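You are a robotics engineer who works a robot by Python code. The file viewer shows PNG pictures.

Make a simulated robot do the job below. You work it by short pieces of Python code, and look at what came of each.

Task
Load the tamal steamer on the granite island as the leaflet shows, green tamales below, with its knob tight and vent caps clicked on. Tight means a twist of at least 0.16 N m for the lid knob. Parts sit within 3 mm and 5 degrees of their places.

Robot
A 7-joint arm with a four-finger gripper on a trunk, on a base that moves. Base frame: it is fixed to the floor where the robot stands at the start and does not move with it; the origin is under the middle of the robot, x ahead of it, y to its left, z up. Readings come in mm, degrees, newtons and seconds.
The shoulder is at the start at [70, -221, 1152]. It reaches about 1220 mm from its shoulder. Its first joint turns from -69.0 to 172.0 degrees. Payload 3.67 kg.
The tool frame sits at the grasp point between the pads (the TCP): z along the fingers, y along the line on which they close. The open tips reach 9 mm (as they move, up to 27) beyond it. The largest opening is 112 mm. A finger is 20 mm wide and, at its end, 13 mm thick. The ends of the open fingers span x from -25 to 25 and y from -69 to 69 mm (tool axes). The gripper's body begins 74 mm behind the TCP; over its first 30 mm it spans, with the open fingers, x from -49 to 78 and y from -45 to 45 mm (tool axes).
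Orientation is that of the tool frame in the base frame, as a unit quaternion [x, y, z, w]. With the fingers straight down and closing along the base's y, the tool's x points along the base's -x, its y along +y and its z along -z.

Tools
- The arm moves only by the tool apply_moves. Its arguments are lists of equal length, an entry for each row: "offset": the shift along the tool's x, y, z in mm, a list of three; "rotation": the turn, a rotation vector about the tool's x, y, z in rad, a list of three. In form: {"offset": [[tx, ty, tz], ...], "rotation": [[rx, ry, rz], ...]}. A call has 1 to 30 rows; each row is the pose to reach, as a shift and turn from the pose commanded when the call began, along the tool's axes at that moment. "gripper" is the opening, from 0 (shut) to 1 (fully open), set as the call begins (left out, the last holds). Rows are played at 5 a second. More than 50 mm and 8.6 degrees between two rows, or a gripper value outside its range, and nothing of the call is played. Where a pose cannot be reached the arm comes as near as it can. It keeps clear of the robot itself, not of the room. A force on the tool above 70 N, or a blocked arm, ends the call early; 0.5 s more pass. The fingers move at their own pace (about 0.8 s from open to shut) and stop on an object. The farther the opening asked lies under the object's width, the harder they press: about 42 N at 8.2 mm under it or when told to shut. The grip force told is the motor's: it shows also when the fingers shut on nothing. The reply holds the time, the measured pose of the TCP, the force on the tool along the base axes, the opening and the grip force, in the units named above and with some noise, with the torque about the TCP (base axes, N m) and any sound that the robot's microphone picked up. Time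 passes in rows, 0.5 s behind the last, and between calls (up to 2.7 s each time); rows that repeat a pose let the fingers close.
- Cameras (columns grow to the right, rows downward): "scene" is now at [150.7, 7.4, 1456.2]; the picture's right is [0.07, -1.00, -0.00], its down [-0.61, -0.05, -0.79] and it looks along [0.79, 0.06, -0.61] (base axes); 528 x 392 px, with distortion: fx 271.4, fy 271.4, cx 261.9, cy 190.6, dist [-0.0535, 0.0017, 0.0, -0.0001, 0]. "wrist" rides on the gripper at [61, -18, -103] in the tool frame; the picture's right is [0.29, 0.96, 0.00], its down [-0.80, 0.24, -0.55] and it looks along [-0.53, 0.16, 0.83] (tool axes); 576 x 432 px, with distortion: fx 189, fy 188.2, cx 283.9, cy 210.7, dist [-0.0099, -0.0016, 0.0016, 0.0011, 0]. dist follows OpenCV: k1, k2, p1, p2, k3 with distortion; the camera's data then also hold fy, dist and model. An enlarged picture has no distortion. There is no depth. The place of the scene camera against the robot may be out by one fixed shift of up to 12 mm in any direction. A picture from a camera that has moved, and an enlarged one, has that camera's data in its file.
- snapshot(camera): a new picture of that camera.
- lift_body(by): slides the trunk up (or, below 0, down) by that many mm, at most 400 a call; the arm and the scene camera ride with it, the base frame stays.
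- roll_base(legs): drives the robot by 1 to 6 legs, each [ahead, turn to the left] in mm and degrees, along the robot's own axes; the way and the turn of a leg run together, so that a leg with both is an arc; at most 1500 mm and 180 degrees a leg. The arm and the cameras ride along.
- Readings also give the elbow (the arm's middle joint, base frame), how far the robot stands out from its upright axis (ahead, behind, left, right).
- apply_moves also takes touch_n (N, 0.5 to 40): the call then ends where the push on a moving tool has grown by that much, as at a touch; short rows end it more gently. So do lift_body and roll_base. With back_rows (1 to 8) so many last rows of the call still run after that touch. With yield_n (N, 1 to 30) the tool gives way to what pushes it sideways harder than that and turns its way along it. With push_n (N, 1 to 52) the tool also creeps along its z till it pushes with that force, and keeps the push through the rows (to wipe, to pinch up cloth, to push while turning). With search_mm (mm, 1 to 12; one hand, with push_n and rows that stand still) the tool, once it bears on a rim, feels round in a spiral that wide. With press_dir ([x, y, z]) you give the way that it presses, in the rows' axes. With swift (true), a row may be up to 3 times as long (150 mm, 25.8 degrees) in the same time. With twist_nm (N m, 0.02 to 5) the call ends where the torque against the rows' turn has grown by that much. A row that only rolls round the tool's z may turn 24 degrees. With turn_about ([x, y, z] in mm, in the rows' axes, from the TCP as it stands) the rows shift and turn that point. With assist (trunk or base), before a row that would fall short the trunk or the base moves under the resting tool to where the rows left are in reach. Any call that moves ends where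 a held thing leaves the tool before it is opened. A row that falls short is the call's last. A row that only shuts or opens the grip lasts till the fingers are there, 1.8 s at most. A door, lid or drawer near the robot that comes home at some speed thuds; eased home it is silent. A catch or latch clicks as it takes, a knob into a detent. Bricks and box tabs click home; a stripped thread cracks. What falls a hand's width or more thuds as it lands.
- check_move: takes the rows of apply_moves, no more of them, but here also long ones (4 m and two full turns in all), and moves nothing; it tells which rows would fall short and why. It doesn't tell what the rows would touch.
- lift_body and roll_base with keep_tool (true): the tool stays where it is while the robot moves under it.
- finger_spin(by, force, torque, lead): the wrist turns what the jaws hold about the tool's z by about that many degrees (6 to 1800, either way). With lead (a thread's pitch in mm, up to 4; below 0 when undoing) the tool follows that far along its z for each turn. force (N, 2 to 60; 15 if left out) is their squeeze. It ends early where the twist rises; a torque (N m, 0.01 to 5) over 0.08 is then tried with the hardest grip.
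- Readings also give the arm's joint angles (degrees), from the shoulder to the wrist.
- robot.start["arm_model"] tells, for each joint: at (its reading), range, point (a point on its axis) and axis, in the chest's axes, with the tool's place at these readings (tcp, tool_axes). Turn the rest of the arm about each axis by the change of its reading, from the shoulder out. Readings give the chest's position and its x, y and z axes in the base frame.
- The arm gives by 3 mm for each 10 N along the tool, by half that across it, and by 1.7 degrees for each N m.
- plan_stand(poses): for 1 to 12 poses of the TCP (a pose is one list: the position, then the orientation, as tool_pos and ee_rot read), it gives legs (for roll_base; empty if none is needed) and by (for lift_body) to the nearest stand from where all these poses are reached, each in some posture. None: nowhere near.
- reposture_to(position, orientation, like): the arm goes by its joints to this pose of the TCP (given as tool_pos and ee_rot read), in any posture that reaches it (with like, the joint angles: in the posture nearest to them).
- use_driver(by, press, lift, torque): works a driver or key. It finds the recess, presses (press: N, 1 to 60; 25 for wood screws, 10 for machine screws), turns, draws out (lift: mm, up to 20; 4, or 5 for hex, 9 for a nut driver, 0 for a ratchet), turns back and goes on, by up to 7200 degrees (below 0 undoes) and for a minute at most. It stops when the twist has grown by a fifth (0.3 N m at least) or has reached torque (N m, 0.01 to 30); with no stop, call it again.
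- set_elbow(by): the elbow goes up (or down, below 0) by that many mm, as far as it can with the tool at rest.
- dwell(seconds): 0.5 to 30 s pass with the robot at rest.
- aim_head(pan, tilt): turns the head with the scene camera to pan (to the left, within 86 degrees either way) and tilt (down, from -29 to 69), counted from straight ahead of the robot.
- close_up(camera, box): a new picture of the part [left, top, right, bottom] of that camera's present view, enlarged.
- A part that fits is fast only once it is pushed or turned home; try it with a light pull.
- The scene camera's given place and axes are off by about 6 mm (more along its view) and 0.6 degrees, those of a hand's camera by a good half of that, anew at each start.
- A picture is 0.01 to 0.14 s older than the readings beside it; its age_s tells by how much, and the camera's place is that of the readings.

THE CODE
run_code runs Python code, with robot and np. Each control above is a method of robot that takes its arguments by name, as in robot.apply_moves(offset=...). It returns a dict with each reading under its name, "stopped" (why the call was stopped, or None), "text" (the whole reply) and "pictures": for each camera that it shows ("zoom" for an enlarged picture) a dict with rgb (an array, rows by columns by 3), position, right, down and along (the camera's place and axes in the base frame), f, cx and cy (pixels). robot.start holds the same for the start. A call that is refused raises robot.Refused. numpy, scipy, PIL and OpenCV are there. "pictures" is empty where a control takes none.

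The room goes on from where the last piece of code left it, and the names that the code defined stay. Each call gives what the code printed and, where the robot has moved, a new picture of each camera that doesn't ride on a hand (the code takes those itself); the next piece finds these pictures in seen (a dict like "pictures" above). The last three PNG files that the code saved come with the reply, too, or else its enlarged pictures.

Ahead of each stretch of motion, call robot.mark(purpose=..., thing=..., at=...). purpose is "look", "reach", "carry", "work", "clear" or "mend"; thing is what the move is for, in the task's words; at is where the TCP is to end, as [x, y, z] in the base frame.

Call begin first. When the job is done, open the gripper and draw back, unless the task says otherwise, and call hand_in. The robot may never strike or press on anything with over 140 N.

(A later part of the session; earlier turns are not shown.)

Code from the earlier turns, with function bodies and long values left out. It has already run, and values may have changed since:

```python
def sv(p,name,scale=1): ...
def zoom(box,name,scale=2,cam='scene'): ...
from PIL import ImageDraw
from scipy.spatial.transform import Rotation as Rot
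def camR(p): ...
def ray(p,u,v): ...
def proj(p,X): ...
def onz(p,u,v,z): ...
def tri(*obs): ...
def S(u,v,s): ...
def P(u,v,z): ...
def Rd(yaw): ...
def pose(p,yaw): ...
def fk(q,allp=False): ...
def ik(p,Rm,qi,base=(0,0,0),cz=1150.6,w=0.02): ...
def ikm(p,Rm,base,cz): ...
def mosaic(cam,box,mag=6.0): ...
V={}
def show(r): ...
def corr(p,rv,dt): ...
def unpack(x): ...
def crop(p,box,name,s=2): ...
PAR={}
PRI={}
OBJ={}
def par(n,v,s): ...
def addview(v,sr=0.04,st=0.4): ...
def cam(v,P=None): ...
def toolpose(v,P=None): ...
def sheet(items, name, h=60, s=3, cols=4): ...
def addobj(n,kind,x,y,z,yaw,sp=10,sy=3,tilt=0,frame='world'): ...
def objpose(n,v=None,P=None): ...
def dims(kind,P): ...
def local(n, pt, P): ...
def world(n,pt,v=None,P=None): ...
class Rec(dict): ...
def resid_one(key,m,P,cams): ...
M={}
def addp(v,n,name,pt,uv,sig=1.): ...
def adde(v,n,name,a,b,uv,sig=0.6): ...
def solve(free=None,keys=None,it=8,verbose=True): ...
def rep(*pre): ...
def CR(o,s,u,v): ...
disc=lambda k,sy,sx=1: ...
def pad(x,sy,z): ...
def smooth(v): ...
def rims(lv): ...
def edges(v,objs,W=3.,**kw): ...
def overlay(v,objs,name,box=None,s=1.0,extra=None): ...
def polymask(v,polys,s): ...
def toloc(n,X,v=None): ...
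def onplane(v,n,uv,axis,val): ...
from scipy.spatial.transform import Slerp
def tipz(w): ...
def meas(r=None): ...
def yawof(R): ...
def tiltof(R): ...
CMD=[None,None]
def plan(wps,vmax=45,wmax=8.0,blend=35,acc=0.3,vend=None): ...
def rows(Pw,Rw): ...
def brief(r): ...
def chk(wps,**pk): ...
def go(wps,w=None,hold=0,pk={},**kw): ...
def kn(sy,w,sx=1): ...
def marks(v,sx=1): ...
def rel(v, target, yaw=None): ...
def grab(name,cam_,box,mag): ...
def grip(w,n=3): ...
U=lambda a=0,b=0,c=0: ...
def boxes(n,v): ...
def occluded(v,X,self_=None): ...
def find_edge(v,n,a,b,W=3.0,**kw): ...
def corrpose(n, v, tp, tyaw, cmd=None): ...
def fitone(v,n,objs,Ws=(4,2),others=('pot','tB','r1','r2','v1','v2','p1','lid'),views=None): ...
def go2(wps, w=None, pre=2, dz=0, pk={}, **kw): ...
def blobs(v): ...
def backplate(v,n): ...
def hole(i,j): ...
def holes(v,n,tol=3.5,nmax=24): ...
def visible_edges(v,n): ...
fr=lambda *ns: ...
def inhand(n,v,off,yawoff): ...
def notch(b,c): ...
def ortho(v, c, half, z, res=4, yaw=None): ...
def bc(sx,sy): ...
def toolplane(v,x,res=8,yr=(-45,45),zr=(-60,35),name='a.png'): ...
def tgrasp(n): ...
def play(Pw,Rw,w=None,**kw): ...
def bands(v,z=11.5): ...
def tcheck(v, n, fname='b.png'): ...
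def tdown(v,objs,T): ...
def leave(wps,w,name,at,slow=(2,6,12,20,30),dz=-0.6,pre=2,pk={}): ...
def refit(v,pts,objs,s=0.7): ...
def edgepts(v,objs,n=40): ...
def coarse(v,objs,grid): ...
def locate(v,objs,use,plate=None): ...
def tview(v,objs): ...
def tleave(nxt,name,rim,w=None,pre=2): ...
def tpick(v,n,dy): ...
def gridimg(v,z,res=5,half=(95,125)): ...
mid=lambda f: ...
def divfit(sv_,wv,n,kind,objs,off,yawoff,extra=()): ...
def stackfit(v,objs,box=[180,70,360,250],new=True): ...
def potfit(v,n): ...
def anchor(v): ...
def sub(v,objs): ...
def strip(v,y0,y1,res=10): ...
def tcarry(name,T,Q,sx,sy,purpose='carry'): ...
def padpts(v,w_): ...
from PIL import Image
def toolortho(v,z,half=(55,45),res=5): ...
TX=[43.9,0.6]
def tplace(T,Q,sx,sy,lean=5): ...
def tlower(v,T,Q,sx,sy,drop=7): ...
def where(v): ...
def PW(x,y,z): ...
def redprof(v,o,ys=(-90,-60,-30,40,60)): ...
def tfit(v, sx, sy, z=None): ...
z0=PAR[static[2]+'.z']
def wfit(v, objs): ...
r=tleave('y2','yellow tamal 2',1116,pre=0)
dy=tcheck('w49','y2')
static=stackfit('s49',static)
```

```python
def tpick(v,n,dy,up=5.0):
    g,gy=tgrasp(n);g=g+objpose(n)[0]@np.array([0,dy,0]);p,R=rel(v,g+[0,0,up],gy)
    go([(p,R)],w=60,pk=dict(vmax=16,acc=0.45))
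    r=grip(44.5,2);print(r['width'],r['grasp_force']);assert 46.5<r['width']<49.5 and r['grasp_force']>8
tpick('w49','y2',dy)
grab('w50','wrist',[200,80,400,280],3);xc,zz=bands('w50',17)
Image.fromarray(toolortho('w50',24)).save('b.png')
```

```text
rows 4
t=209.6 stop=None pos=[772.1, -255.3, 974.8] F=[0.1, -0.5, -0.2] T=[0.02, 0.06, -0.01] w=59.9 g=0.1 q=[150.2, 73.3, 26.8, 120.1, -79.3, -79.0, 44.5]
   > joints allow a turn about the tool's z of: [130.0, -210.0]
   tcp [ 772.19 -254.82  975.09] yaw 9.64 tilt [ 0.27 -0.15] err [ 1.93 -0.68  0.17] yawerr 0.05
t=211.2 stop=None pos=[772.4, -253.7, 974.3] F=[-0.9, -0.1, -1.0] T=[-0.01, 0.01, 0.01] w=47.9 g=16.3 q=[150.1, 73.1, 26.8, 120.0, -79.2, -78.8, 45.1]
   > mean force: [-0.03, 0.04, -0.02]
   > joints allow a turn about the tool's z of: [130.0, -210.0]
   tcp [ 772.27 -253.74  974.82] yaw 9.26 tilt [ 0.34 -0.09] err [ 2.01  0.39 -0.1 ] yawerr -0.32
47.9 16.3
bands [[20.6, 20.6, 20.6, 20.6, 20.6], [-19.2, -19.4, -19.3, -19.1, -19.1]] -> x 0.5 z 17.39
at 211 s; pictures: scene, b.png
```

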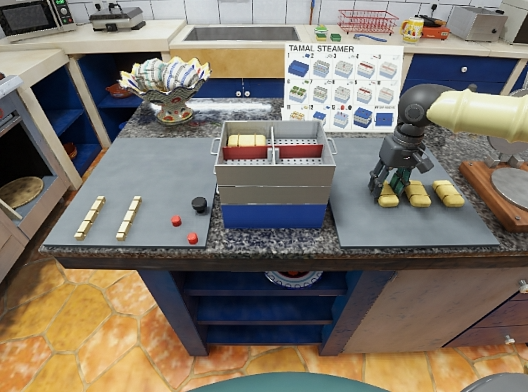

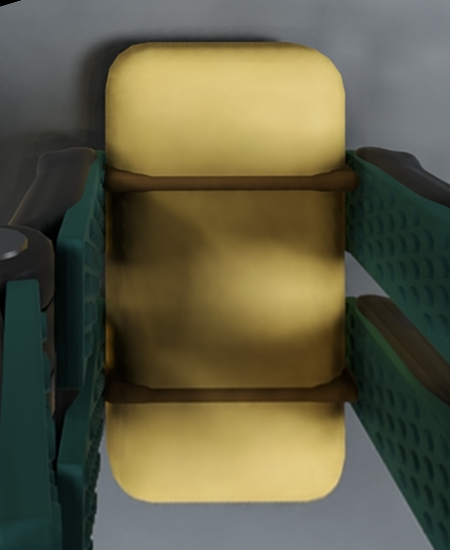

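```python
LEAN=[6.]
def tplace(T,Q,sx,sy):
    yy=PAR['pot.yaw']+0.3;c=PW(TX[0],sy*62+TX[1],PAR[Q+'.z']+13)
    R=Rot.from_euler('z',yy,degrees=True)*Rot.from_euler('y',-sx*LEAN[0],degrees=True)*Rd(90)
    return c,R
def tcarry(name,T,Q,sx,sy,purpose='carry'):
    c,R=tplace(T,Q,sx,sy);p=c+R.apply([0,0,-30.5]);p0=CMD[0].copy();R0=CMD[1]
    robot.mark(purpose=purpose,thing=name,at=(p+[0,0,6]).tolist())
    hz=p[2]+58;up=hz+12-p0[2]
    mid=lambda f:Slerp([0,1],Rot.concatenate([R0,R]))(f)
    d=p-p0;d[2]=0;d/=np.linalg.norm(d)
    w=[(p0+[0,0,40],R0,15),(p0+[0,0,up]+d*10,mid(0.3),35)]
    return go(w+[(p+[0,0,70]-d*22,mid(0.9),18),(p+[0,0,58],R)],pk=dict(vmax=42,acc=0.28))
TX=[-42.7,-0.3]
r=tcarry('yellow tamal 2',static[1],static[2],-1,-1);print(r['elbow'])
tview('w51',static);print(bands('w51',17))
overlay('w51',[static[1],static[3],static[4],'lid'],'a.png',None,1.0)
```

```text
rows 15
t=214.8 stop=None pos=[706.6, -14.9, 1169.2] F=[0.8, -0.3, -1.2] T=[-0.04, 0.03, 0.0] w=47.9 g=16.0 q=[142.6, 48.4, 54.0, 116.5, -52.3, -84.8, -22.6]
   > joints allow a turn about the tool's z of: [260.0, -160.0]
   tcp [ 706.67  -15.38 1169.  ] yaw 94.25 tilt [-0.23  5.95] err [3.85 1.25 0.61] yawerr -0.34
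[551.0, -463.1, 1429.6]
n 72 median|r| 0.36
holes 26
w51 rx=-0.04(0.03) ry=-0.02(0.03) rz=-0.07(0.03) x=0.29(0.13) y=-0.05(0.12) z=-0.54(0.10)
bands [[20.6, 20.7, 20.6, 20.7, 20.7], [-19.4, -19.3, -19.3, -19.2, -19.2]] -> x 0.69 z 17.02
(np.float64(0.687324516856755), np.float64(17.01940537239497))
at 215 s; pictures: scene, a.png
```

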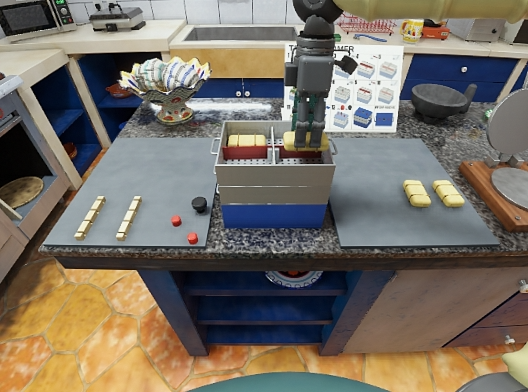

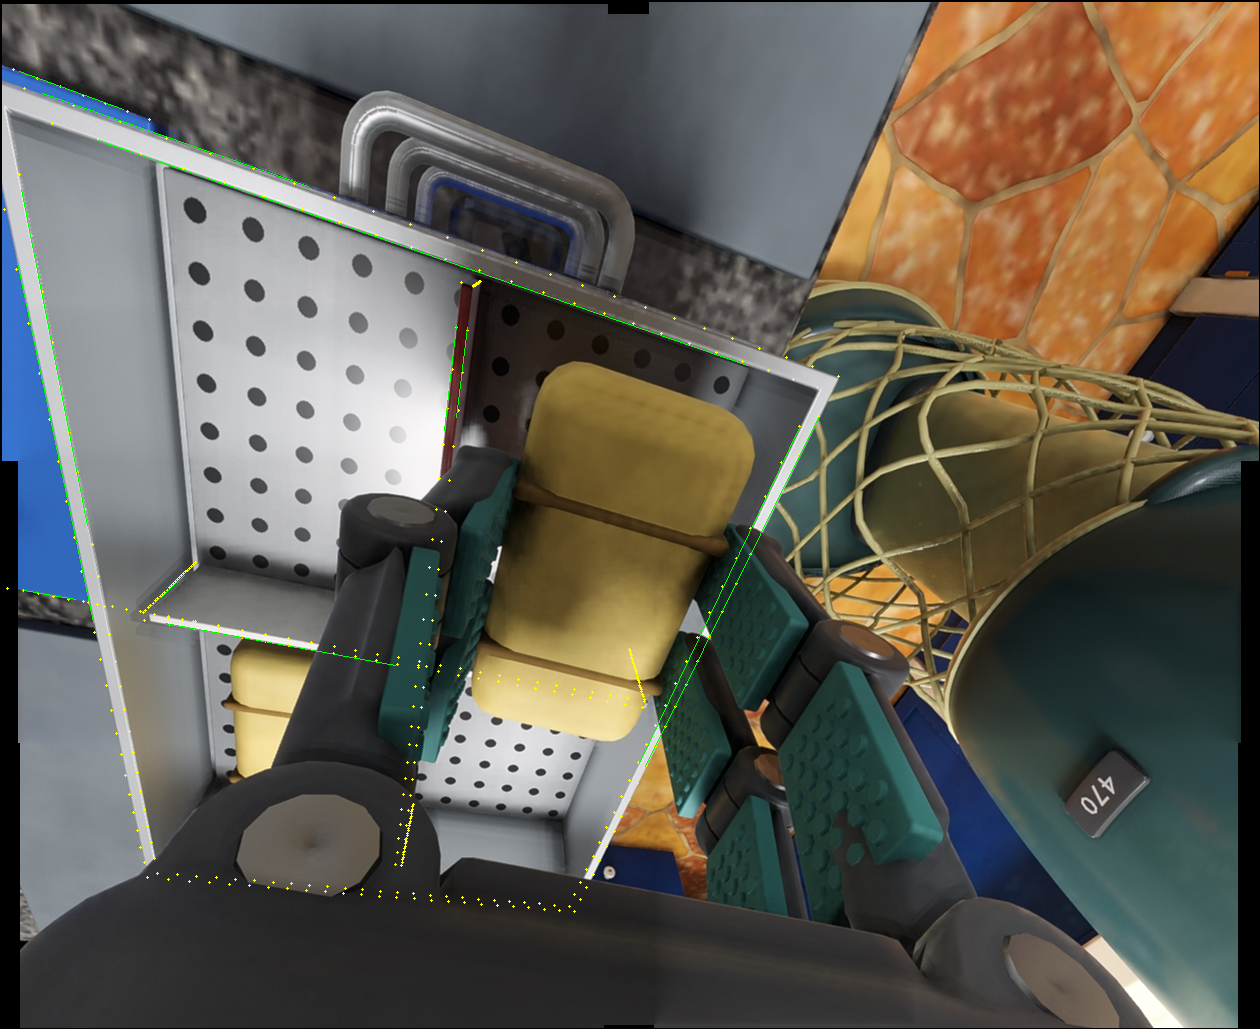

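```python
def tlower(v,T,Q,sx,sy,drop=6.5):
    xc,zz=bands(v,17);assert abs(xc)<3.5 and 9<zz<20
    c,R=tplace(T,Q,sx,sy);p,Rc=rel(v,c+[0,0,drop]+R.apply([-xc,0,-(zz+12.6)]),R)
    r=go([(p+[0,0,43],Rc,2),(p,Rc)],pk=dict(vmax=5,wmax=1,acc=0.8,vend=0.3),touch_n=3)
    print('height over planned seat',round(CMD[0][2]-p[2],1));return r
def where(v):
    xc,zz=bands(v,17);R_,t_=toolpose(v);c=t_+R_@np.array([xc,0,zz+12.6]);l=toloc('pot',c)
    print('tamal centre in pot frame',l[:2],'bottom over plate',round(c[2]-13-PAR[static[2]+'.z'],1),'yaw',round(yawof(Rot.from_matrix(R_))-90-PAR['pot.yaw'],2))
r=tlower('w51',static[1],static[2],-1,-1)
tview('w52',static);where('w52')
overlay('w52',[static[1],static[3],static[4],'lid'],'a.png',None,1.0)
```

```text
bands [[20.6, 20.7, 20.6, 20.7, 20.7], [-19.4, -19.3, -19.3, -19.2, -19.2]] -> x 0.69 z 17.02
rows 13
t=217.9 stop=None pos=[702.9, -16.1, 1116.4] F=[0.1, 0.0, -1.3] T=[0.01, 0.06, 0.04] w=47.9 g=16.8 q=[139.7, 48.8, 52.2, 119.8, -56.2, -80.7, -21.2]
   > joints allow a turn about the tool's z of: [270.0, -160.0]
   tcp [ 702.38  -15.38 1116.59] yaw 94.69 tilt [-0.69  5.95] err [-0.31 -0.25  0.85] yawerr 0.01
height over planned seat 0.9
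n 62 median|r| 0.5
holes 26
w52 rx=0.01(0.03) ry=-0.08(0.03) rz=-0.05(0.03) x=0.02(0.09) y=-2.12(0.08) z=-0.11(0.07)
bands [[20.6, 20.6, 20.7, 20.7, 20.7], [-19.4, -19.3, -19.3, -19.2, -19.1]] -> x 0.66 z 17.08
tamal centre in pot frame [-42.8  -62.76] bottom over plate 6.0 yaw 0.4
at 218 s; pictures: scene, a.png
```

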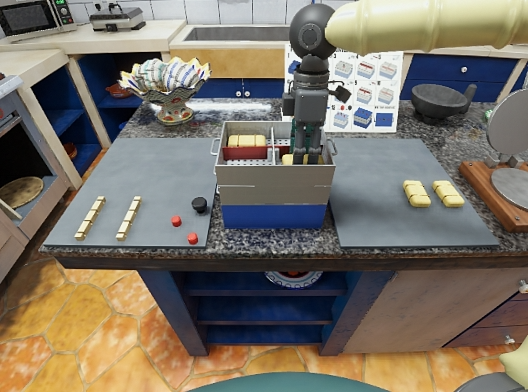

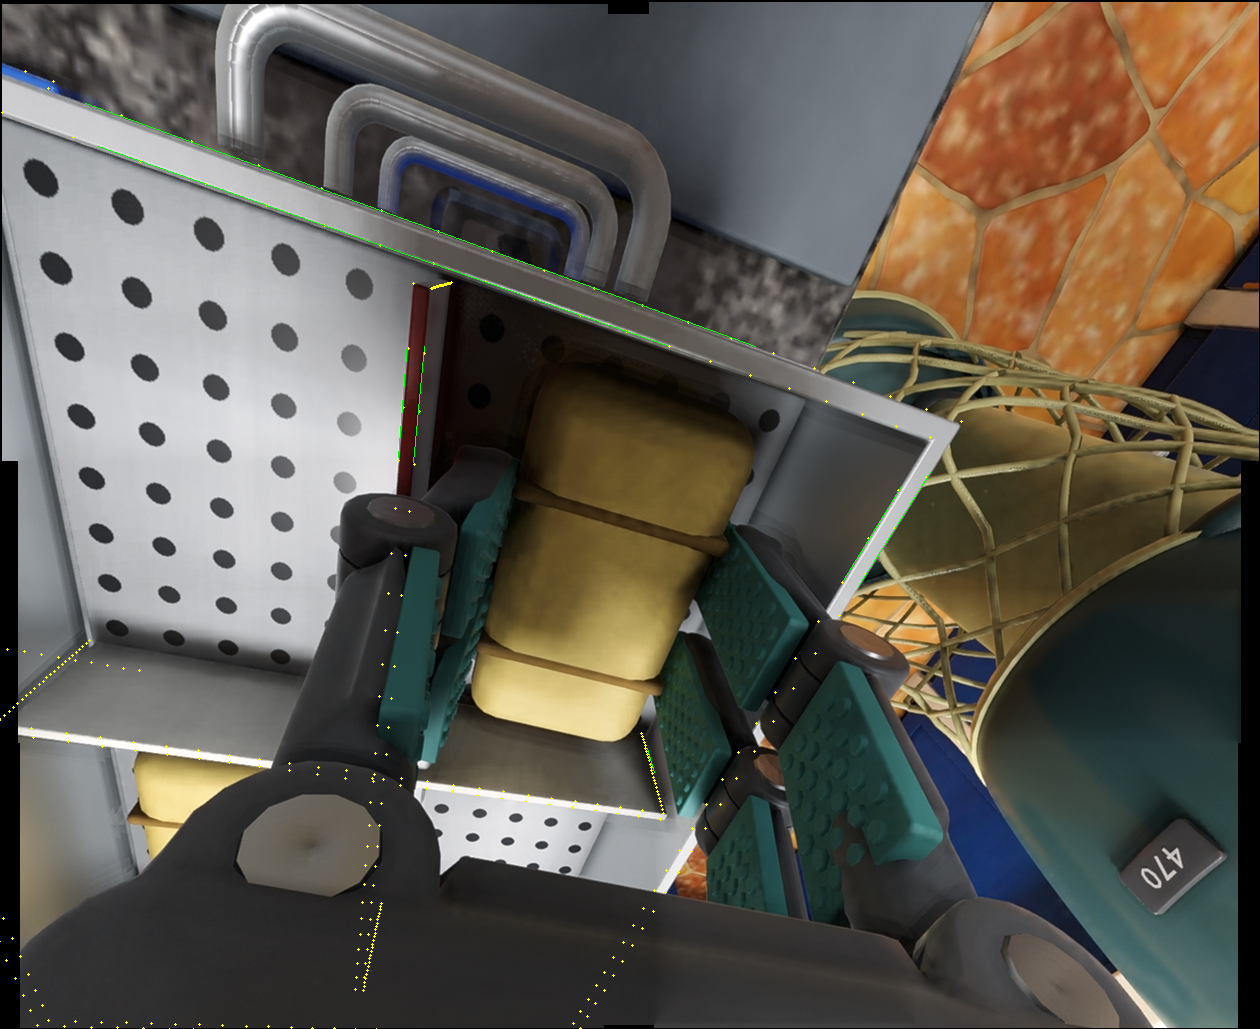

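```python
def trelease(name,v,sv_,sx,sy):
    global static
    robot.mark(purpose='clear',thing=name,at=CMD[0].tolist())
    r=grip(52.2,2)
    static=stackfit(sv_,static)
    tview(v,static);print(bands(v,23))
    z0=PAR[static[2]+'.z']
    Image.fromarray(np.vstack([np.array(tfit(v,sx,sy,z0+15)),np.array(tfit(v,sx,sy,z0+26))])).save('b.png')
trelease('yellow tamal 2','w53','s53',-1,-1)
```

```text
t=218.5 stop=None pos=[701.7, -13.7, 1115.4] F=[0.4, 0.2, -0.3] T=[0.01, -0.04, 0.05] w=51.5 g=0.2 q=[139.6, 48.8, 52.2, 119.7, -56.2, -80.7, -21.2]
   > mean force: [0.2, -0.14, 0.08]
   > joints allow a turn about the tool's z of: [270.0, -160.0]
   tcp [ 701.92  -13.95 1115.86] yaw 94.69 tilt [-0.65  5.96] err [-0.46  1.44 -0.72] yawerr 0.01
s53 anchors 18 rms px 0.2
t2_s53 in pot frame [  0.63  -0.2  111.61] yaw 0.15
q2_s53 in pot frame [ 1.65  0.6  63.15] yaw 0.16
R2_s53 in pot frame [ 1.5   1.06 98.81] yaw 2.19
W2_s53 in pot frame [ 0.59  0.63 98.85] yaw 0.28
n 60 median|r| 0.39
  bad (('w53', 'R2_s53', "((1, -1, 't'), (1, 1, 't'))"), [3.7, 3.0])
holes 26
w53 rx=0.01(0.03) ry=-0.06(0.03) rz=-0.08(0.03) x=0.13(0.10) y=-2.12(0.08) z=-0.31(0.07)
bands [[20.8, 20.9, 21.1, 21.3, 21.4], [-19.8, -19.4, -19.0, -18.7, -18.2]] -> x 1.32 z 22.39
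(np.float64(1.3156872436710714), np.float64(22.388196954703332))
at 219 s; pictures: scene, a.png, b.png
```

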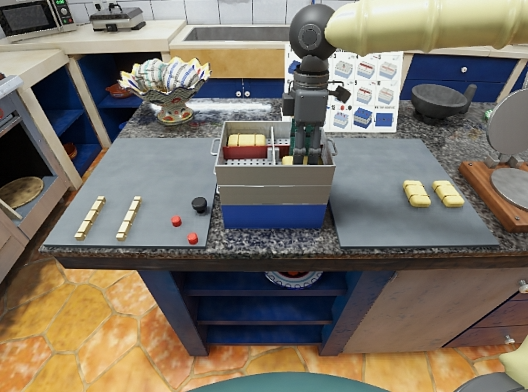

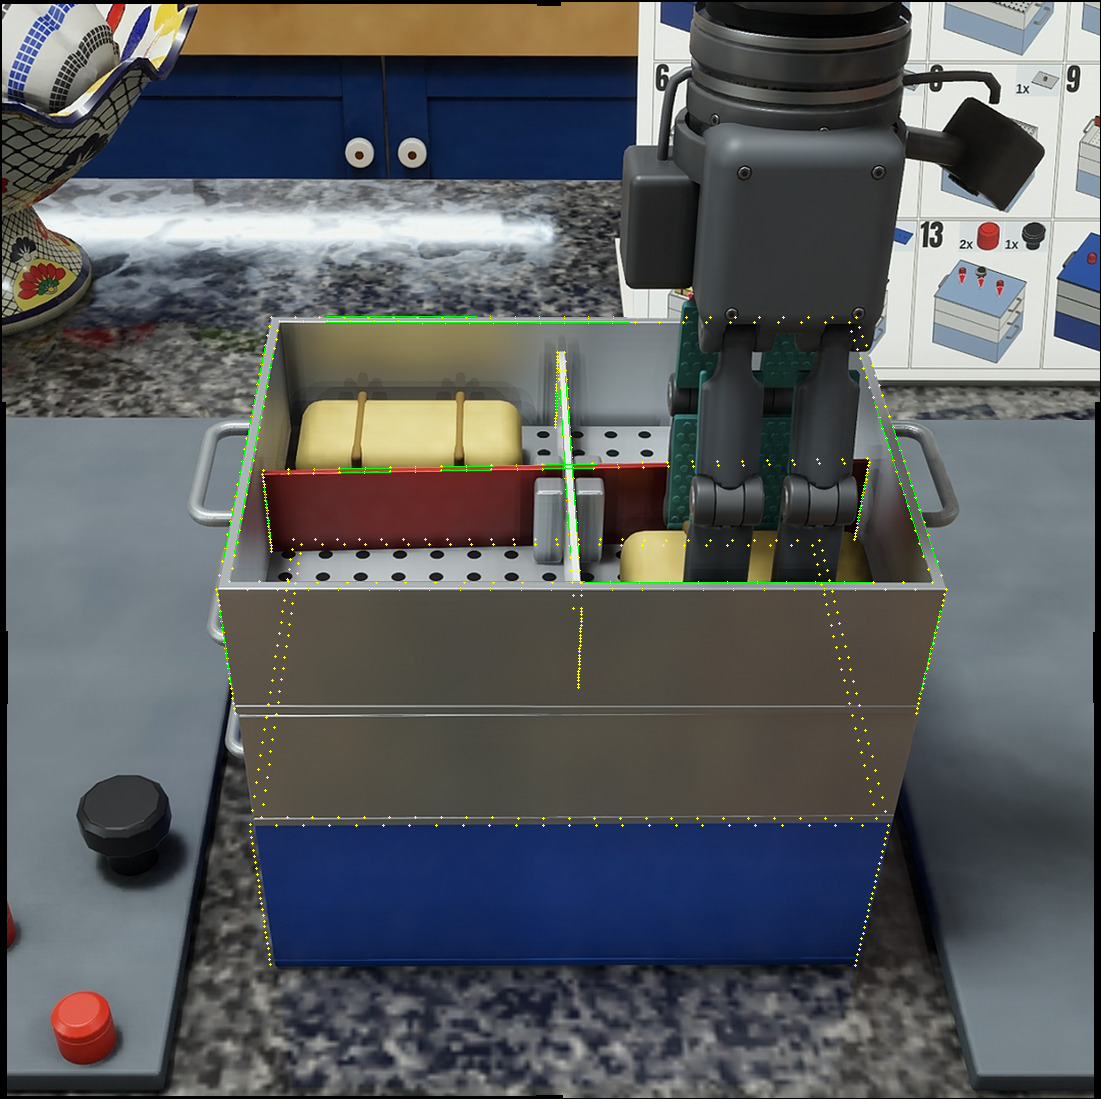

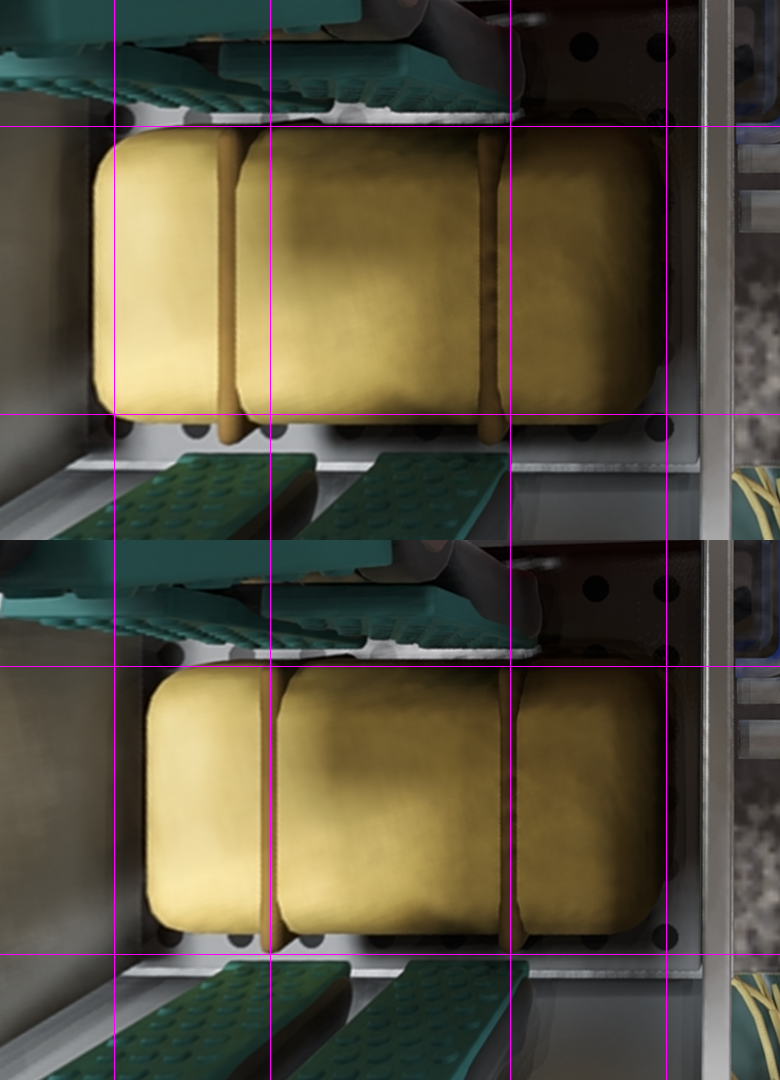

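```python
r=tleave('y3','yellow tamal 3',1116,pre=0)
grab('w54','wrist',[100,40,450,320],3);dy=tcheck('w54','y3');print(dy)
static=stackfit('s54',static)
```

```text
rows 21
t=223.2 stop=None pos=[778.2, -345.3, 1003.1] F=[0.3, 0.5, 0.7] T=[0.02, 0.0, -0.02] w=51.5 g=0.1 q=[150.7, 86.6, 36.0, 116.2, -84.3, -94.8, 44.5]
   > joints allow a turn about the tool's z of: [120.0, -210.0]
   tcp [ 777.19 -344.99 1003.42] yaw 0.79 tilt [0.04 0.26] err [-1.44 -0.08 -1.58] yawerr 0.11
elbow [418.2, -659.0, 1183.3]
tie offsets along the tamal [[-1.4, -1.5, -1.6, -1.7, -1.8], [-1.3, -1.3, -1.4, -1.4, -1.5]]
-1.4502423121819223
s54 anchors 22 rms px 0.24
t2_s54 in pot frame [  0.66  -0.19 111.59] yaw 0.15
q2_s54 in pot frame [ 1.62  0.6  63.14] yaw 0.16
R2_s54 in pot frame [ 1.51  1.05 98.81] yaw 2.26
W2_s54 in pot frame [ 0.41  0.65 98.85] yaw 0.29
at 223 s; pictures: scene, b.png, a.png
```

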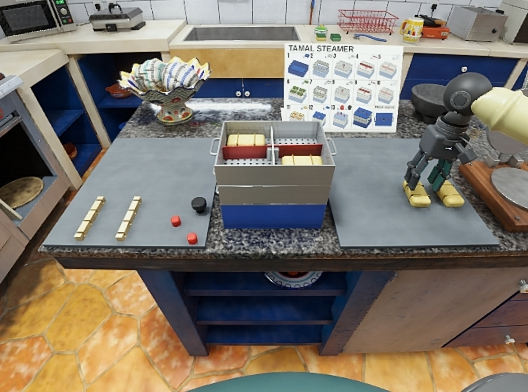

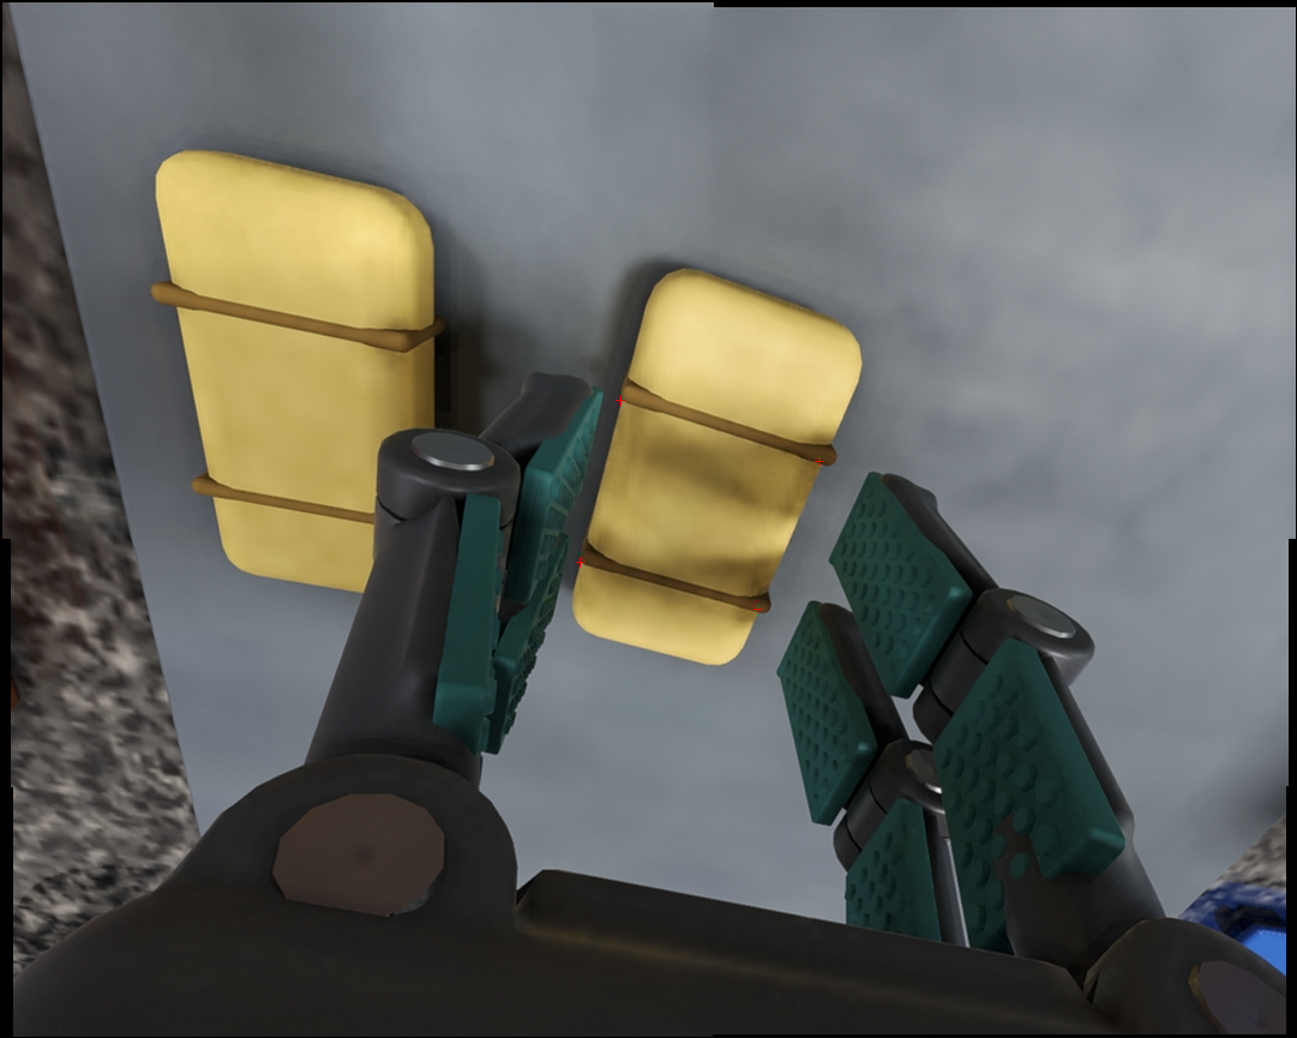

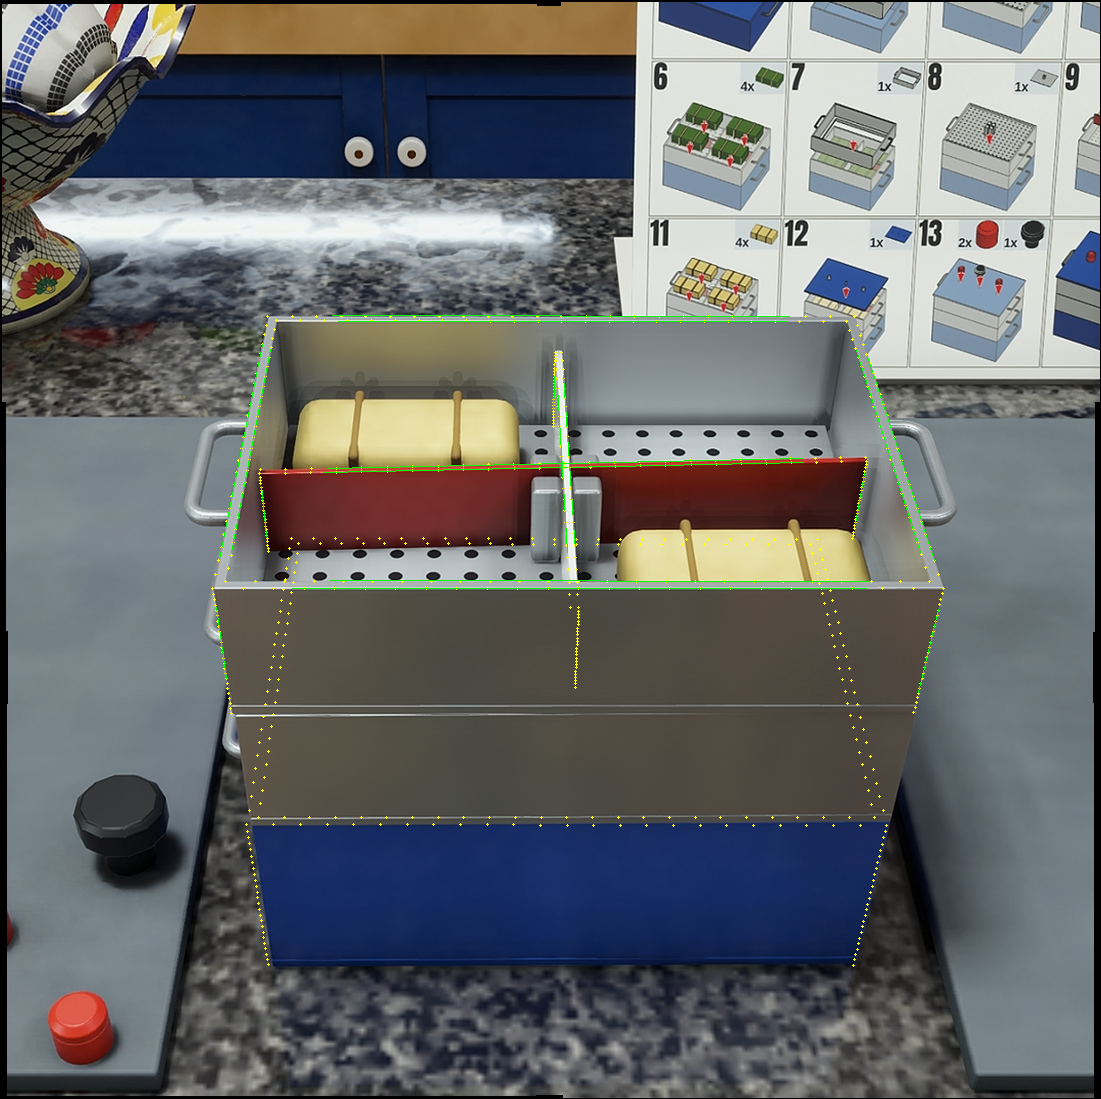

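```python
PAR['y3.y']+=1.0
tpick('w54','y3',dy,up=5.2)
grab('w55','wrist',[200,80,400,280],3);xc,zz=bands('w55',17);assert zz<19
TX=[44.3,0.0];LEAN[0]=5.
r=tcarry('yellow tamal 3',static[1],static[2],1,-1);print(r['elbow'])
tview('w56',static);print(bands('w56',17))
overlay('w56',[static[1],static[3],static[4],'lid'],'a.png',None,1.0)
```

```text
rows 4
t=224.4 stop=None pos=[779.0, -344.4, 973.8] F=[0.9, 0.4, -0.6] T=[-0.03, -0.01, 0.03] w=59.4 g=0.1 q=[149.2, 87.2, 34.5, 116.6, -86.3, -92.0, 44.9]
   > joints allow a turn about the tool's z of: [120.0, -210.0]
   tcp [ 778.76 -345.02  974.1 ] yaw 0.48 tilt [ 0.08 -0.26] err [ 0.57 -0.79  0.22] yawerr -0.15
t=225.1 stop=None pos=[778.5, -344.0, 973.5] F=[0.1, 0.2, -0.3] T=[0.02, -0.01, 0.01] w=47.8 g=16.8 q=[149.2, 87.3, 34.5, 116.7, -86.3, -92.0, 45.0]
   > mean force: [0.12, -0.27, 0.44]
   > joints allow a turn about the tool's z of: [120.0, -210.0]
   tcp [ 778.24 -344.69  973.8 ] yaw 0.47 tilt [ 0.12 -0.24] err [ 0.06 -0.46 -0.09] yawerr -0.16
47.8 16.8
bands [[20.3, 20.3, 20.3, 20.3, 20.3], [-19.5, -19.5, -19.5, -19.4, -19.4]] -> x 0.16 z 17.5
rows 16
t=228.8 stop=None pos=[783.3, -10.2, 1168.6] F=[0.0, -0.1, -0.6] T=[0.0, 0.01, 0.03] w=47.8 g=16.0 q=[138.5, 48.0, 56.7, 111.8, -64.4, -82.7, -24.0]
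   > joints allow a turn about the tool's z of: [270.0, -150.0]
   tcp [ 784.44  -10.61 1168.84] yaw 94.73 tilt [ 0.35 -5.11] err [ 0.71 -0.32  0.41] yawerr 0.14
[573.5, -452.6, 1414.2]
n 22 median|r| 0.63
holes 0
w56 rx=-0.04(0.03) ry=0.01(0.03) rz=-0.07(0.03) x=0.66(0.12) y=-0.22(0.13) z=0.82(0.11)
bands [[20.5, 20.4, 20.4, 20.4, 20.5], [-19.4, -19.4, -19.4, -19.4, -19.4]] -> x 0.35 z 17.35
(np.float64(0.34826025361696367), np.float64(17.347117798837118))
at 229 s; pictures: scene, a.png
```

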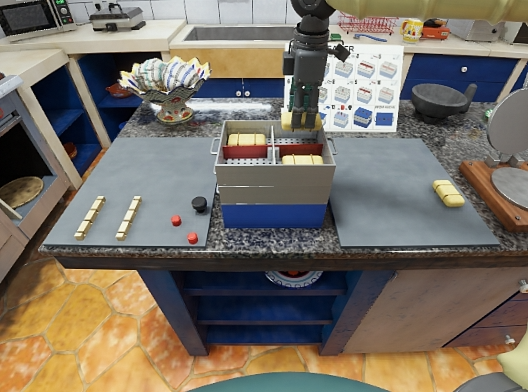

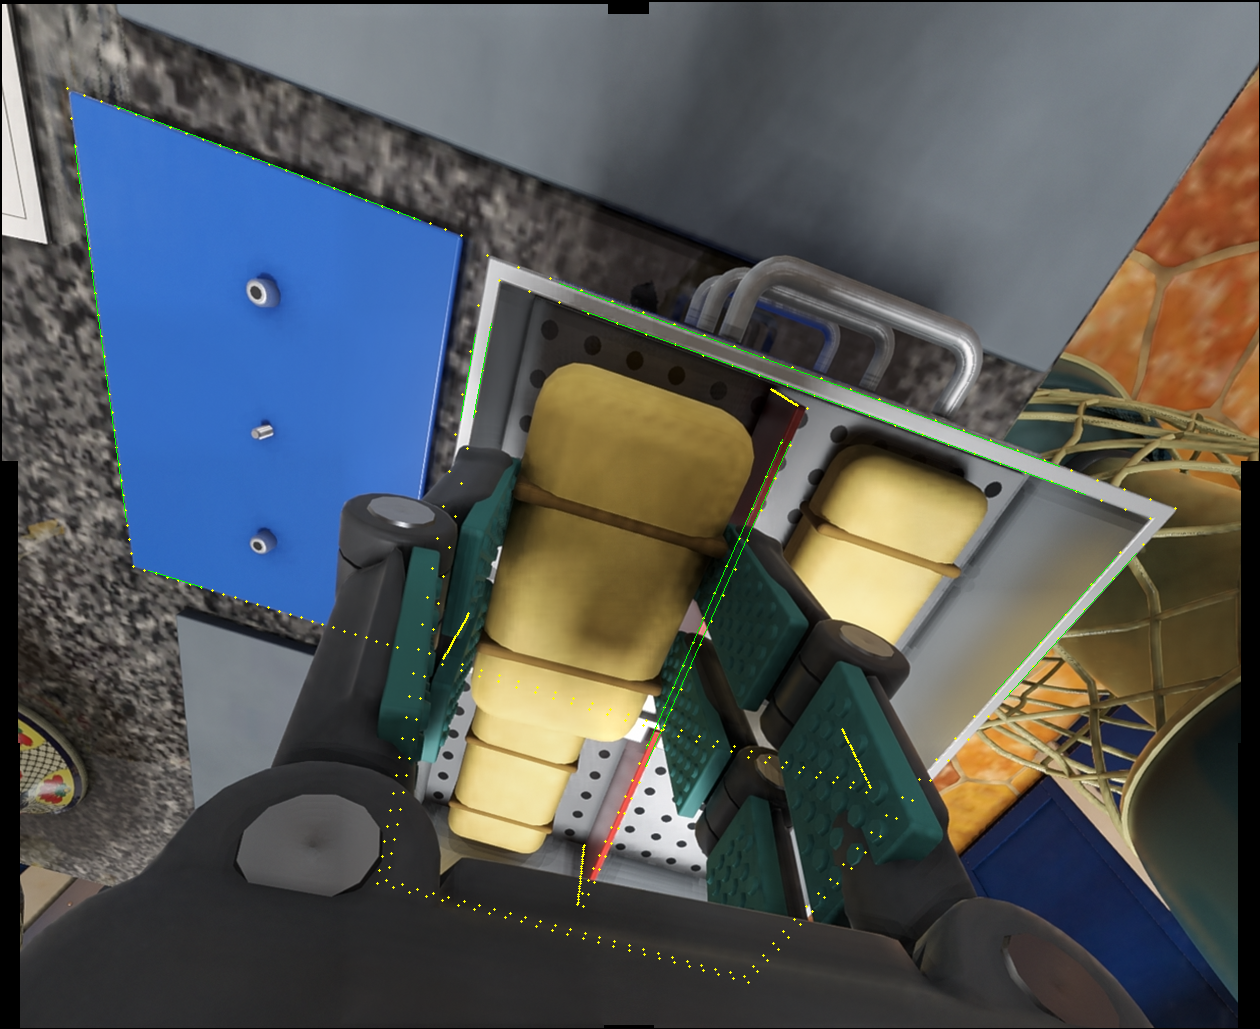

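```python
def tlower(v,T,Q,sx,sy,drop=6.5,out=1.2):
    xc,zz=bands(v,17);assert abs(xc)<3.5 and 9<zz<20
    c,R=tplace(T,Q,sx,sy);p,Rc=rel(v,c+[0,0,drop]+R.apply([-xc,0,-(zz+12.6)]),R);o=np.array(U(sx*out,0,0))
    r=go([(p+[0,0,43]+o,Rc,2),(p+[0,0,9]+o,Rc,2),(p,Rc)],pk=dict(vmax=5,wmax=1,acc=0.8,vend=0.3),touch_n=3)
    print('height over planned seat',round(CMD[0][2]-p[2],1));return r
r=tlower('w56',static[1],static[2],1,-1)
static=stackfit('s57',static)
tview('w57',static);where('w57')
overlay('w57',[static[1],static[3],static[4],'lid'],'b.png',None,1.0)
```

```text
bands [[20.5, 20.4, 20.4, 20.4, 20.5], [-19.4, -19.4, -19.4, -19.4, -19.4]] -> x 0.35 z 17.35
rows 12
t=231.5 stop=None pos=[783.6, -9.6, 1117.4] F=[0.3, -0.4, -0.2] T=[-0.01, 0.02, -0.02] w=47.8 g=16.6 q=[135.8, 48.4, 54.9, 114.4, -67.8, -78.8, -21.7]
   > joints allow a turn about the tool's z of: [270.0, -150.0]
   tcp [ 783.76   -9.31 1117.46] yaw 94.06 tilt [ 0.31 -5.02] err [0.45 0.3  0.49] yawerr -0.41
height over planned seat 0.5
s57 anchors 19 rms px 0.2
t2_s57 in pot frame [  0.63  -0.2  111.59] yaw 0.15
q2_s57 in pot frame [ 1.7   0.59 63.14] yaw 0.18
R2_s57 in pot frame [ 1.61  1.02 98.82] yaw 2.16
W2_s57 in pot frame [ 0.17  0.64 98.85] yaw 0.3
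n 22 median|r| 0.8
  bad (('w57', 't2_s57', "((-1, -1, 't'), (1, -1, 't'))"), [1.0, -3.6])
holes 0
w57 rx=-0.02(0.03) ry=-0.01(0.02) rz=-0.07(0.03) x=-0.37(0.08) y=-1.15(0.10) z=0.05(0.07)
bands [[20.4, 20.4, 20.4, 20.4, 20.4], [-19.4, -19.4, -19.4, -19.4, -19.4]] -> x 0.32 z 17.39
tamal centre in pot frame [ 45.27 -61.84] bottom over plate 7.0 yaw -0.18
at 231 s; pictures: scene, a.png, b.png
```

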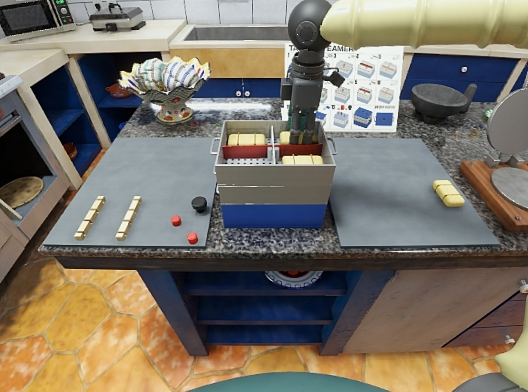

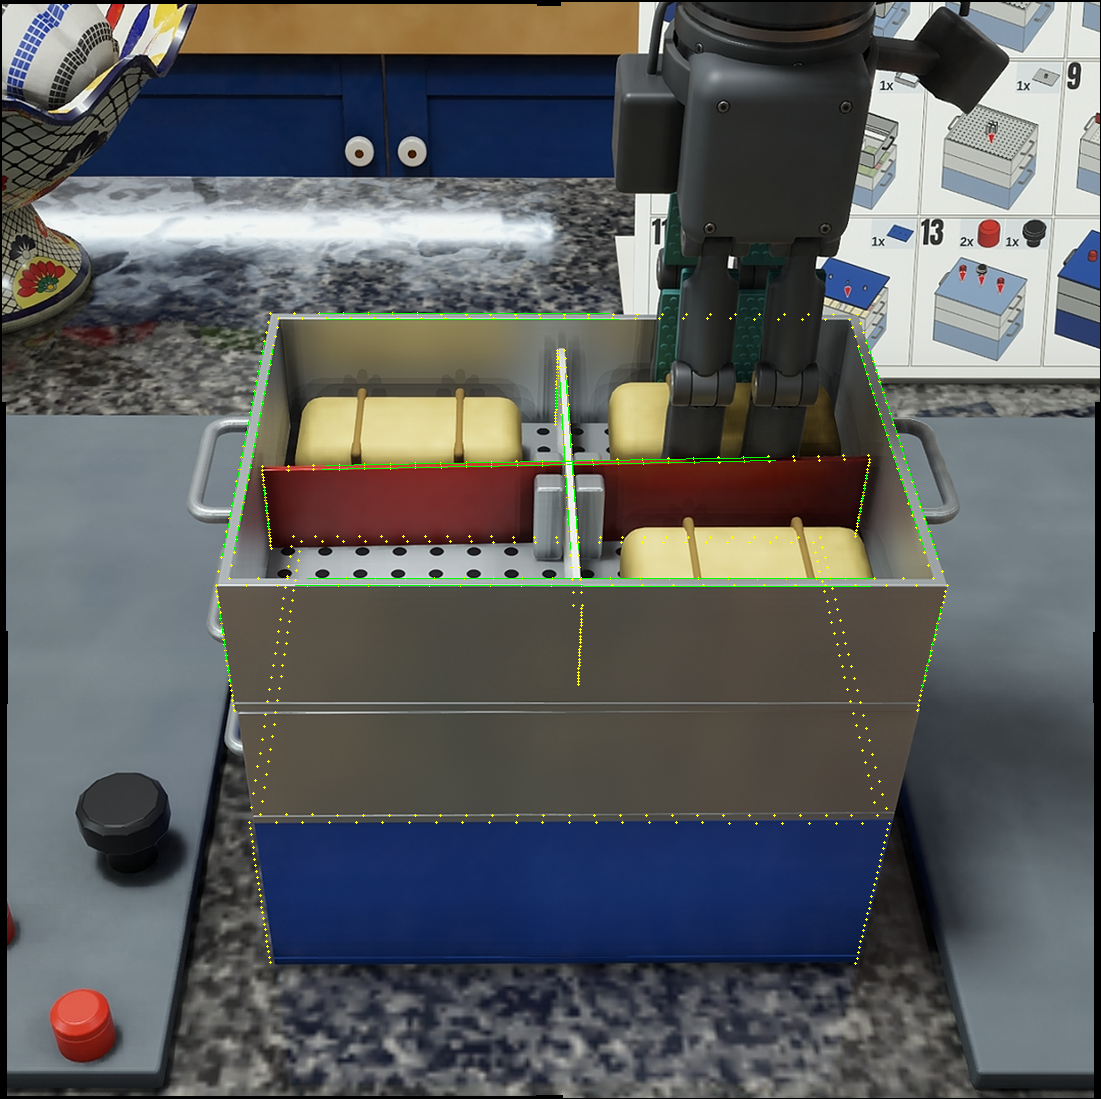

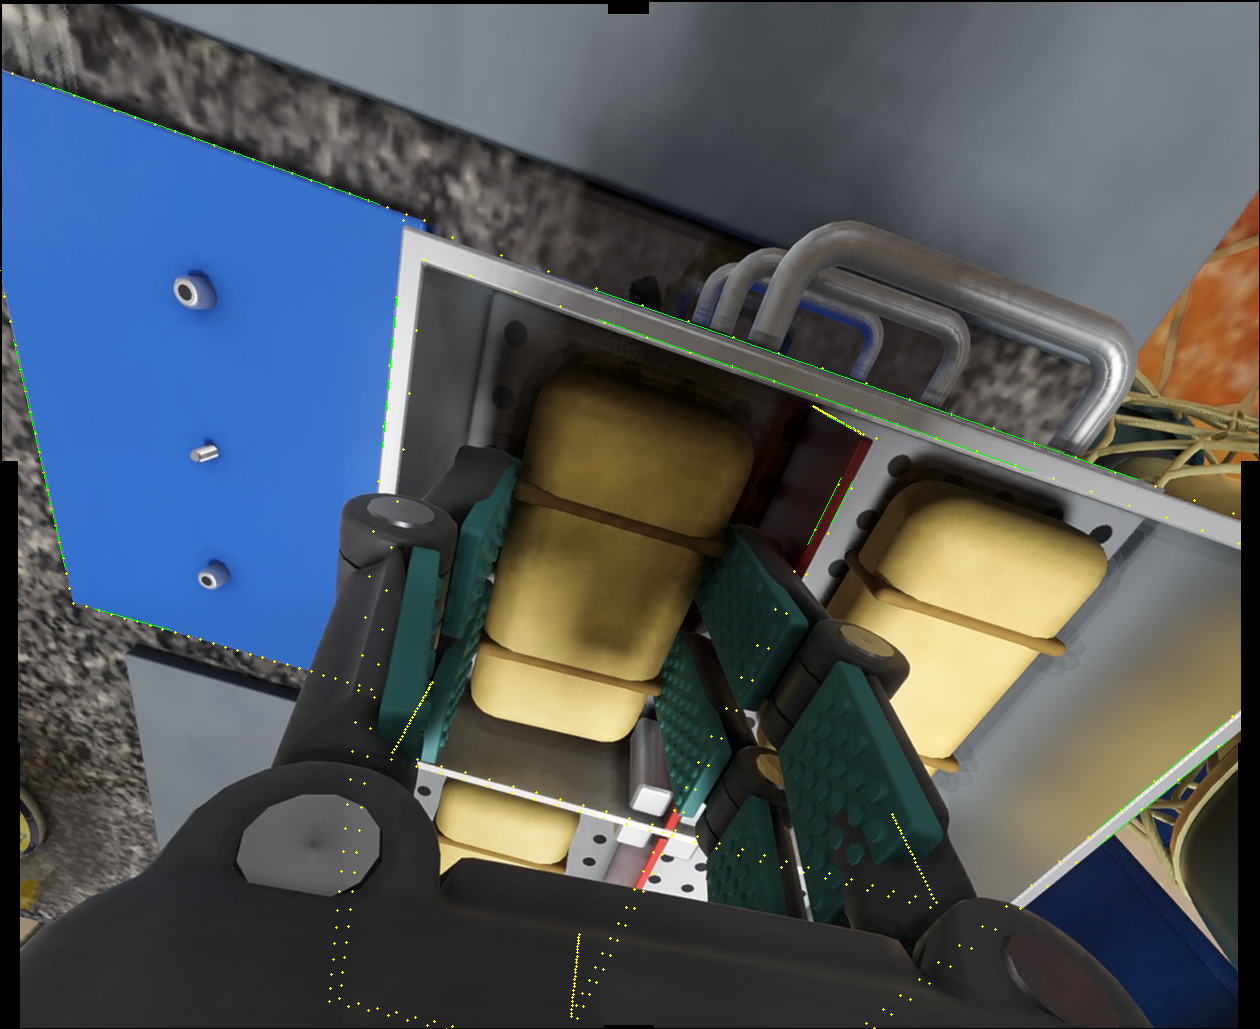

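```python
z0=PAR[static[2]+'.z']
def allgrid(v,z,res=5):
    half=(95,125);im,bk=ortho(v,PW(1.2,-1.0,0),half,z,res,PAR['pot.yaw']+0.37);im=Image.fromarray(im);d=ImageDraw.Draw(im)
    for sx in(-1,1):
        for sy in(-1,1):
            for a in(-25.5,25.5):
                for b in(-20,20):
                    u=(half[1]-(sy*62+b))*res;w=(half[0]-(sx*44.5+a))*res
                    d.line([u-8,w,u+8,w],fill=(255,0,255));d.line([u,w-8,u,w+8],fill=(255,0,255))
    return im
allgrid('s54',z0+25.5).save('a.png');allgrid('w56',z0+25.5).save('b.png')
```

```text
at 231 s; pictures: a.png, b.png
```

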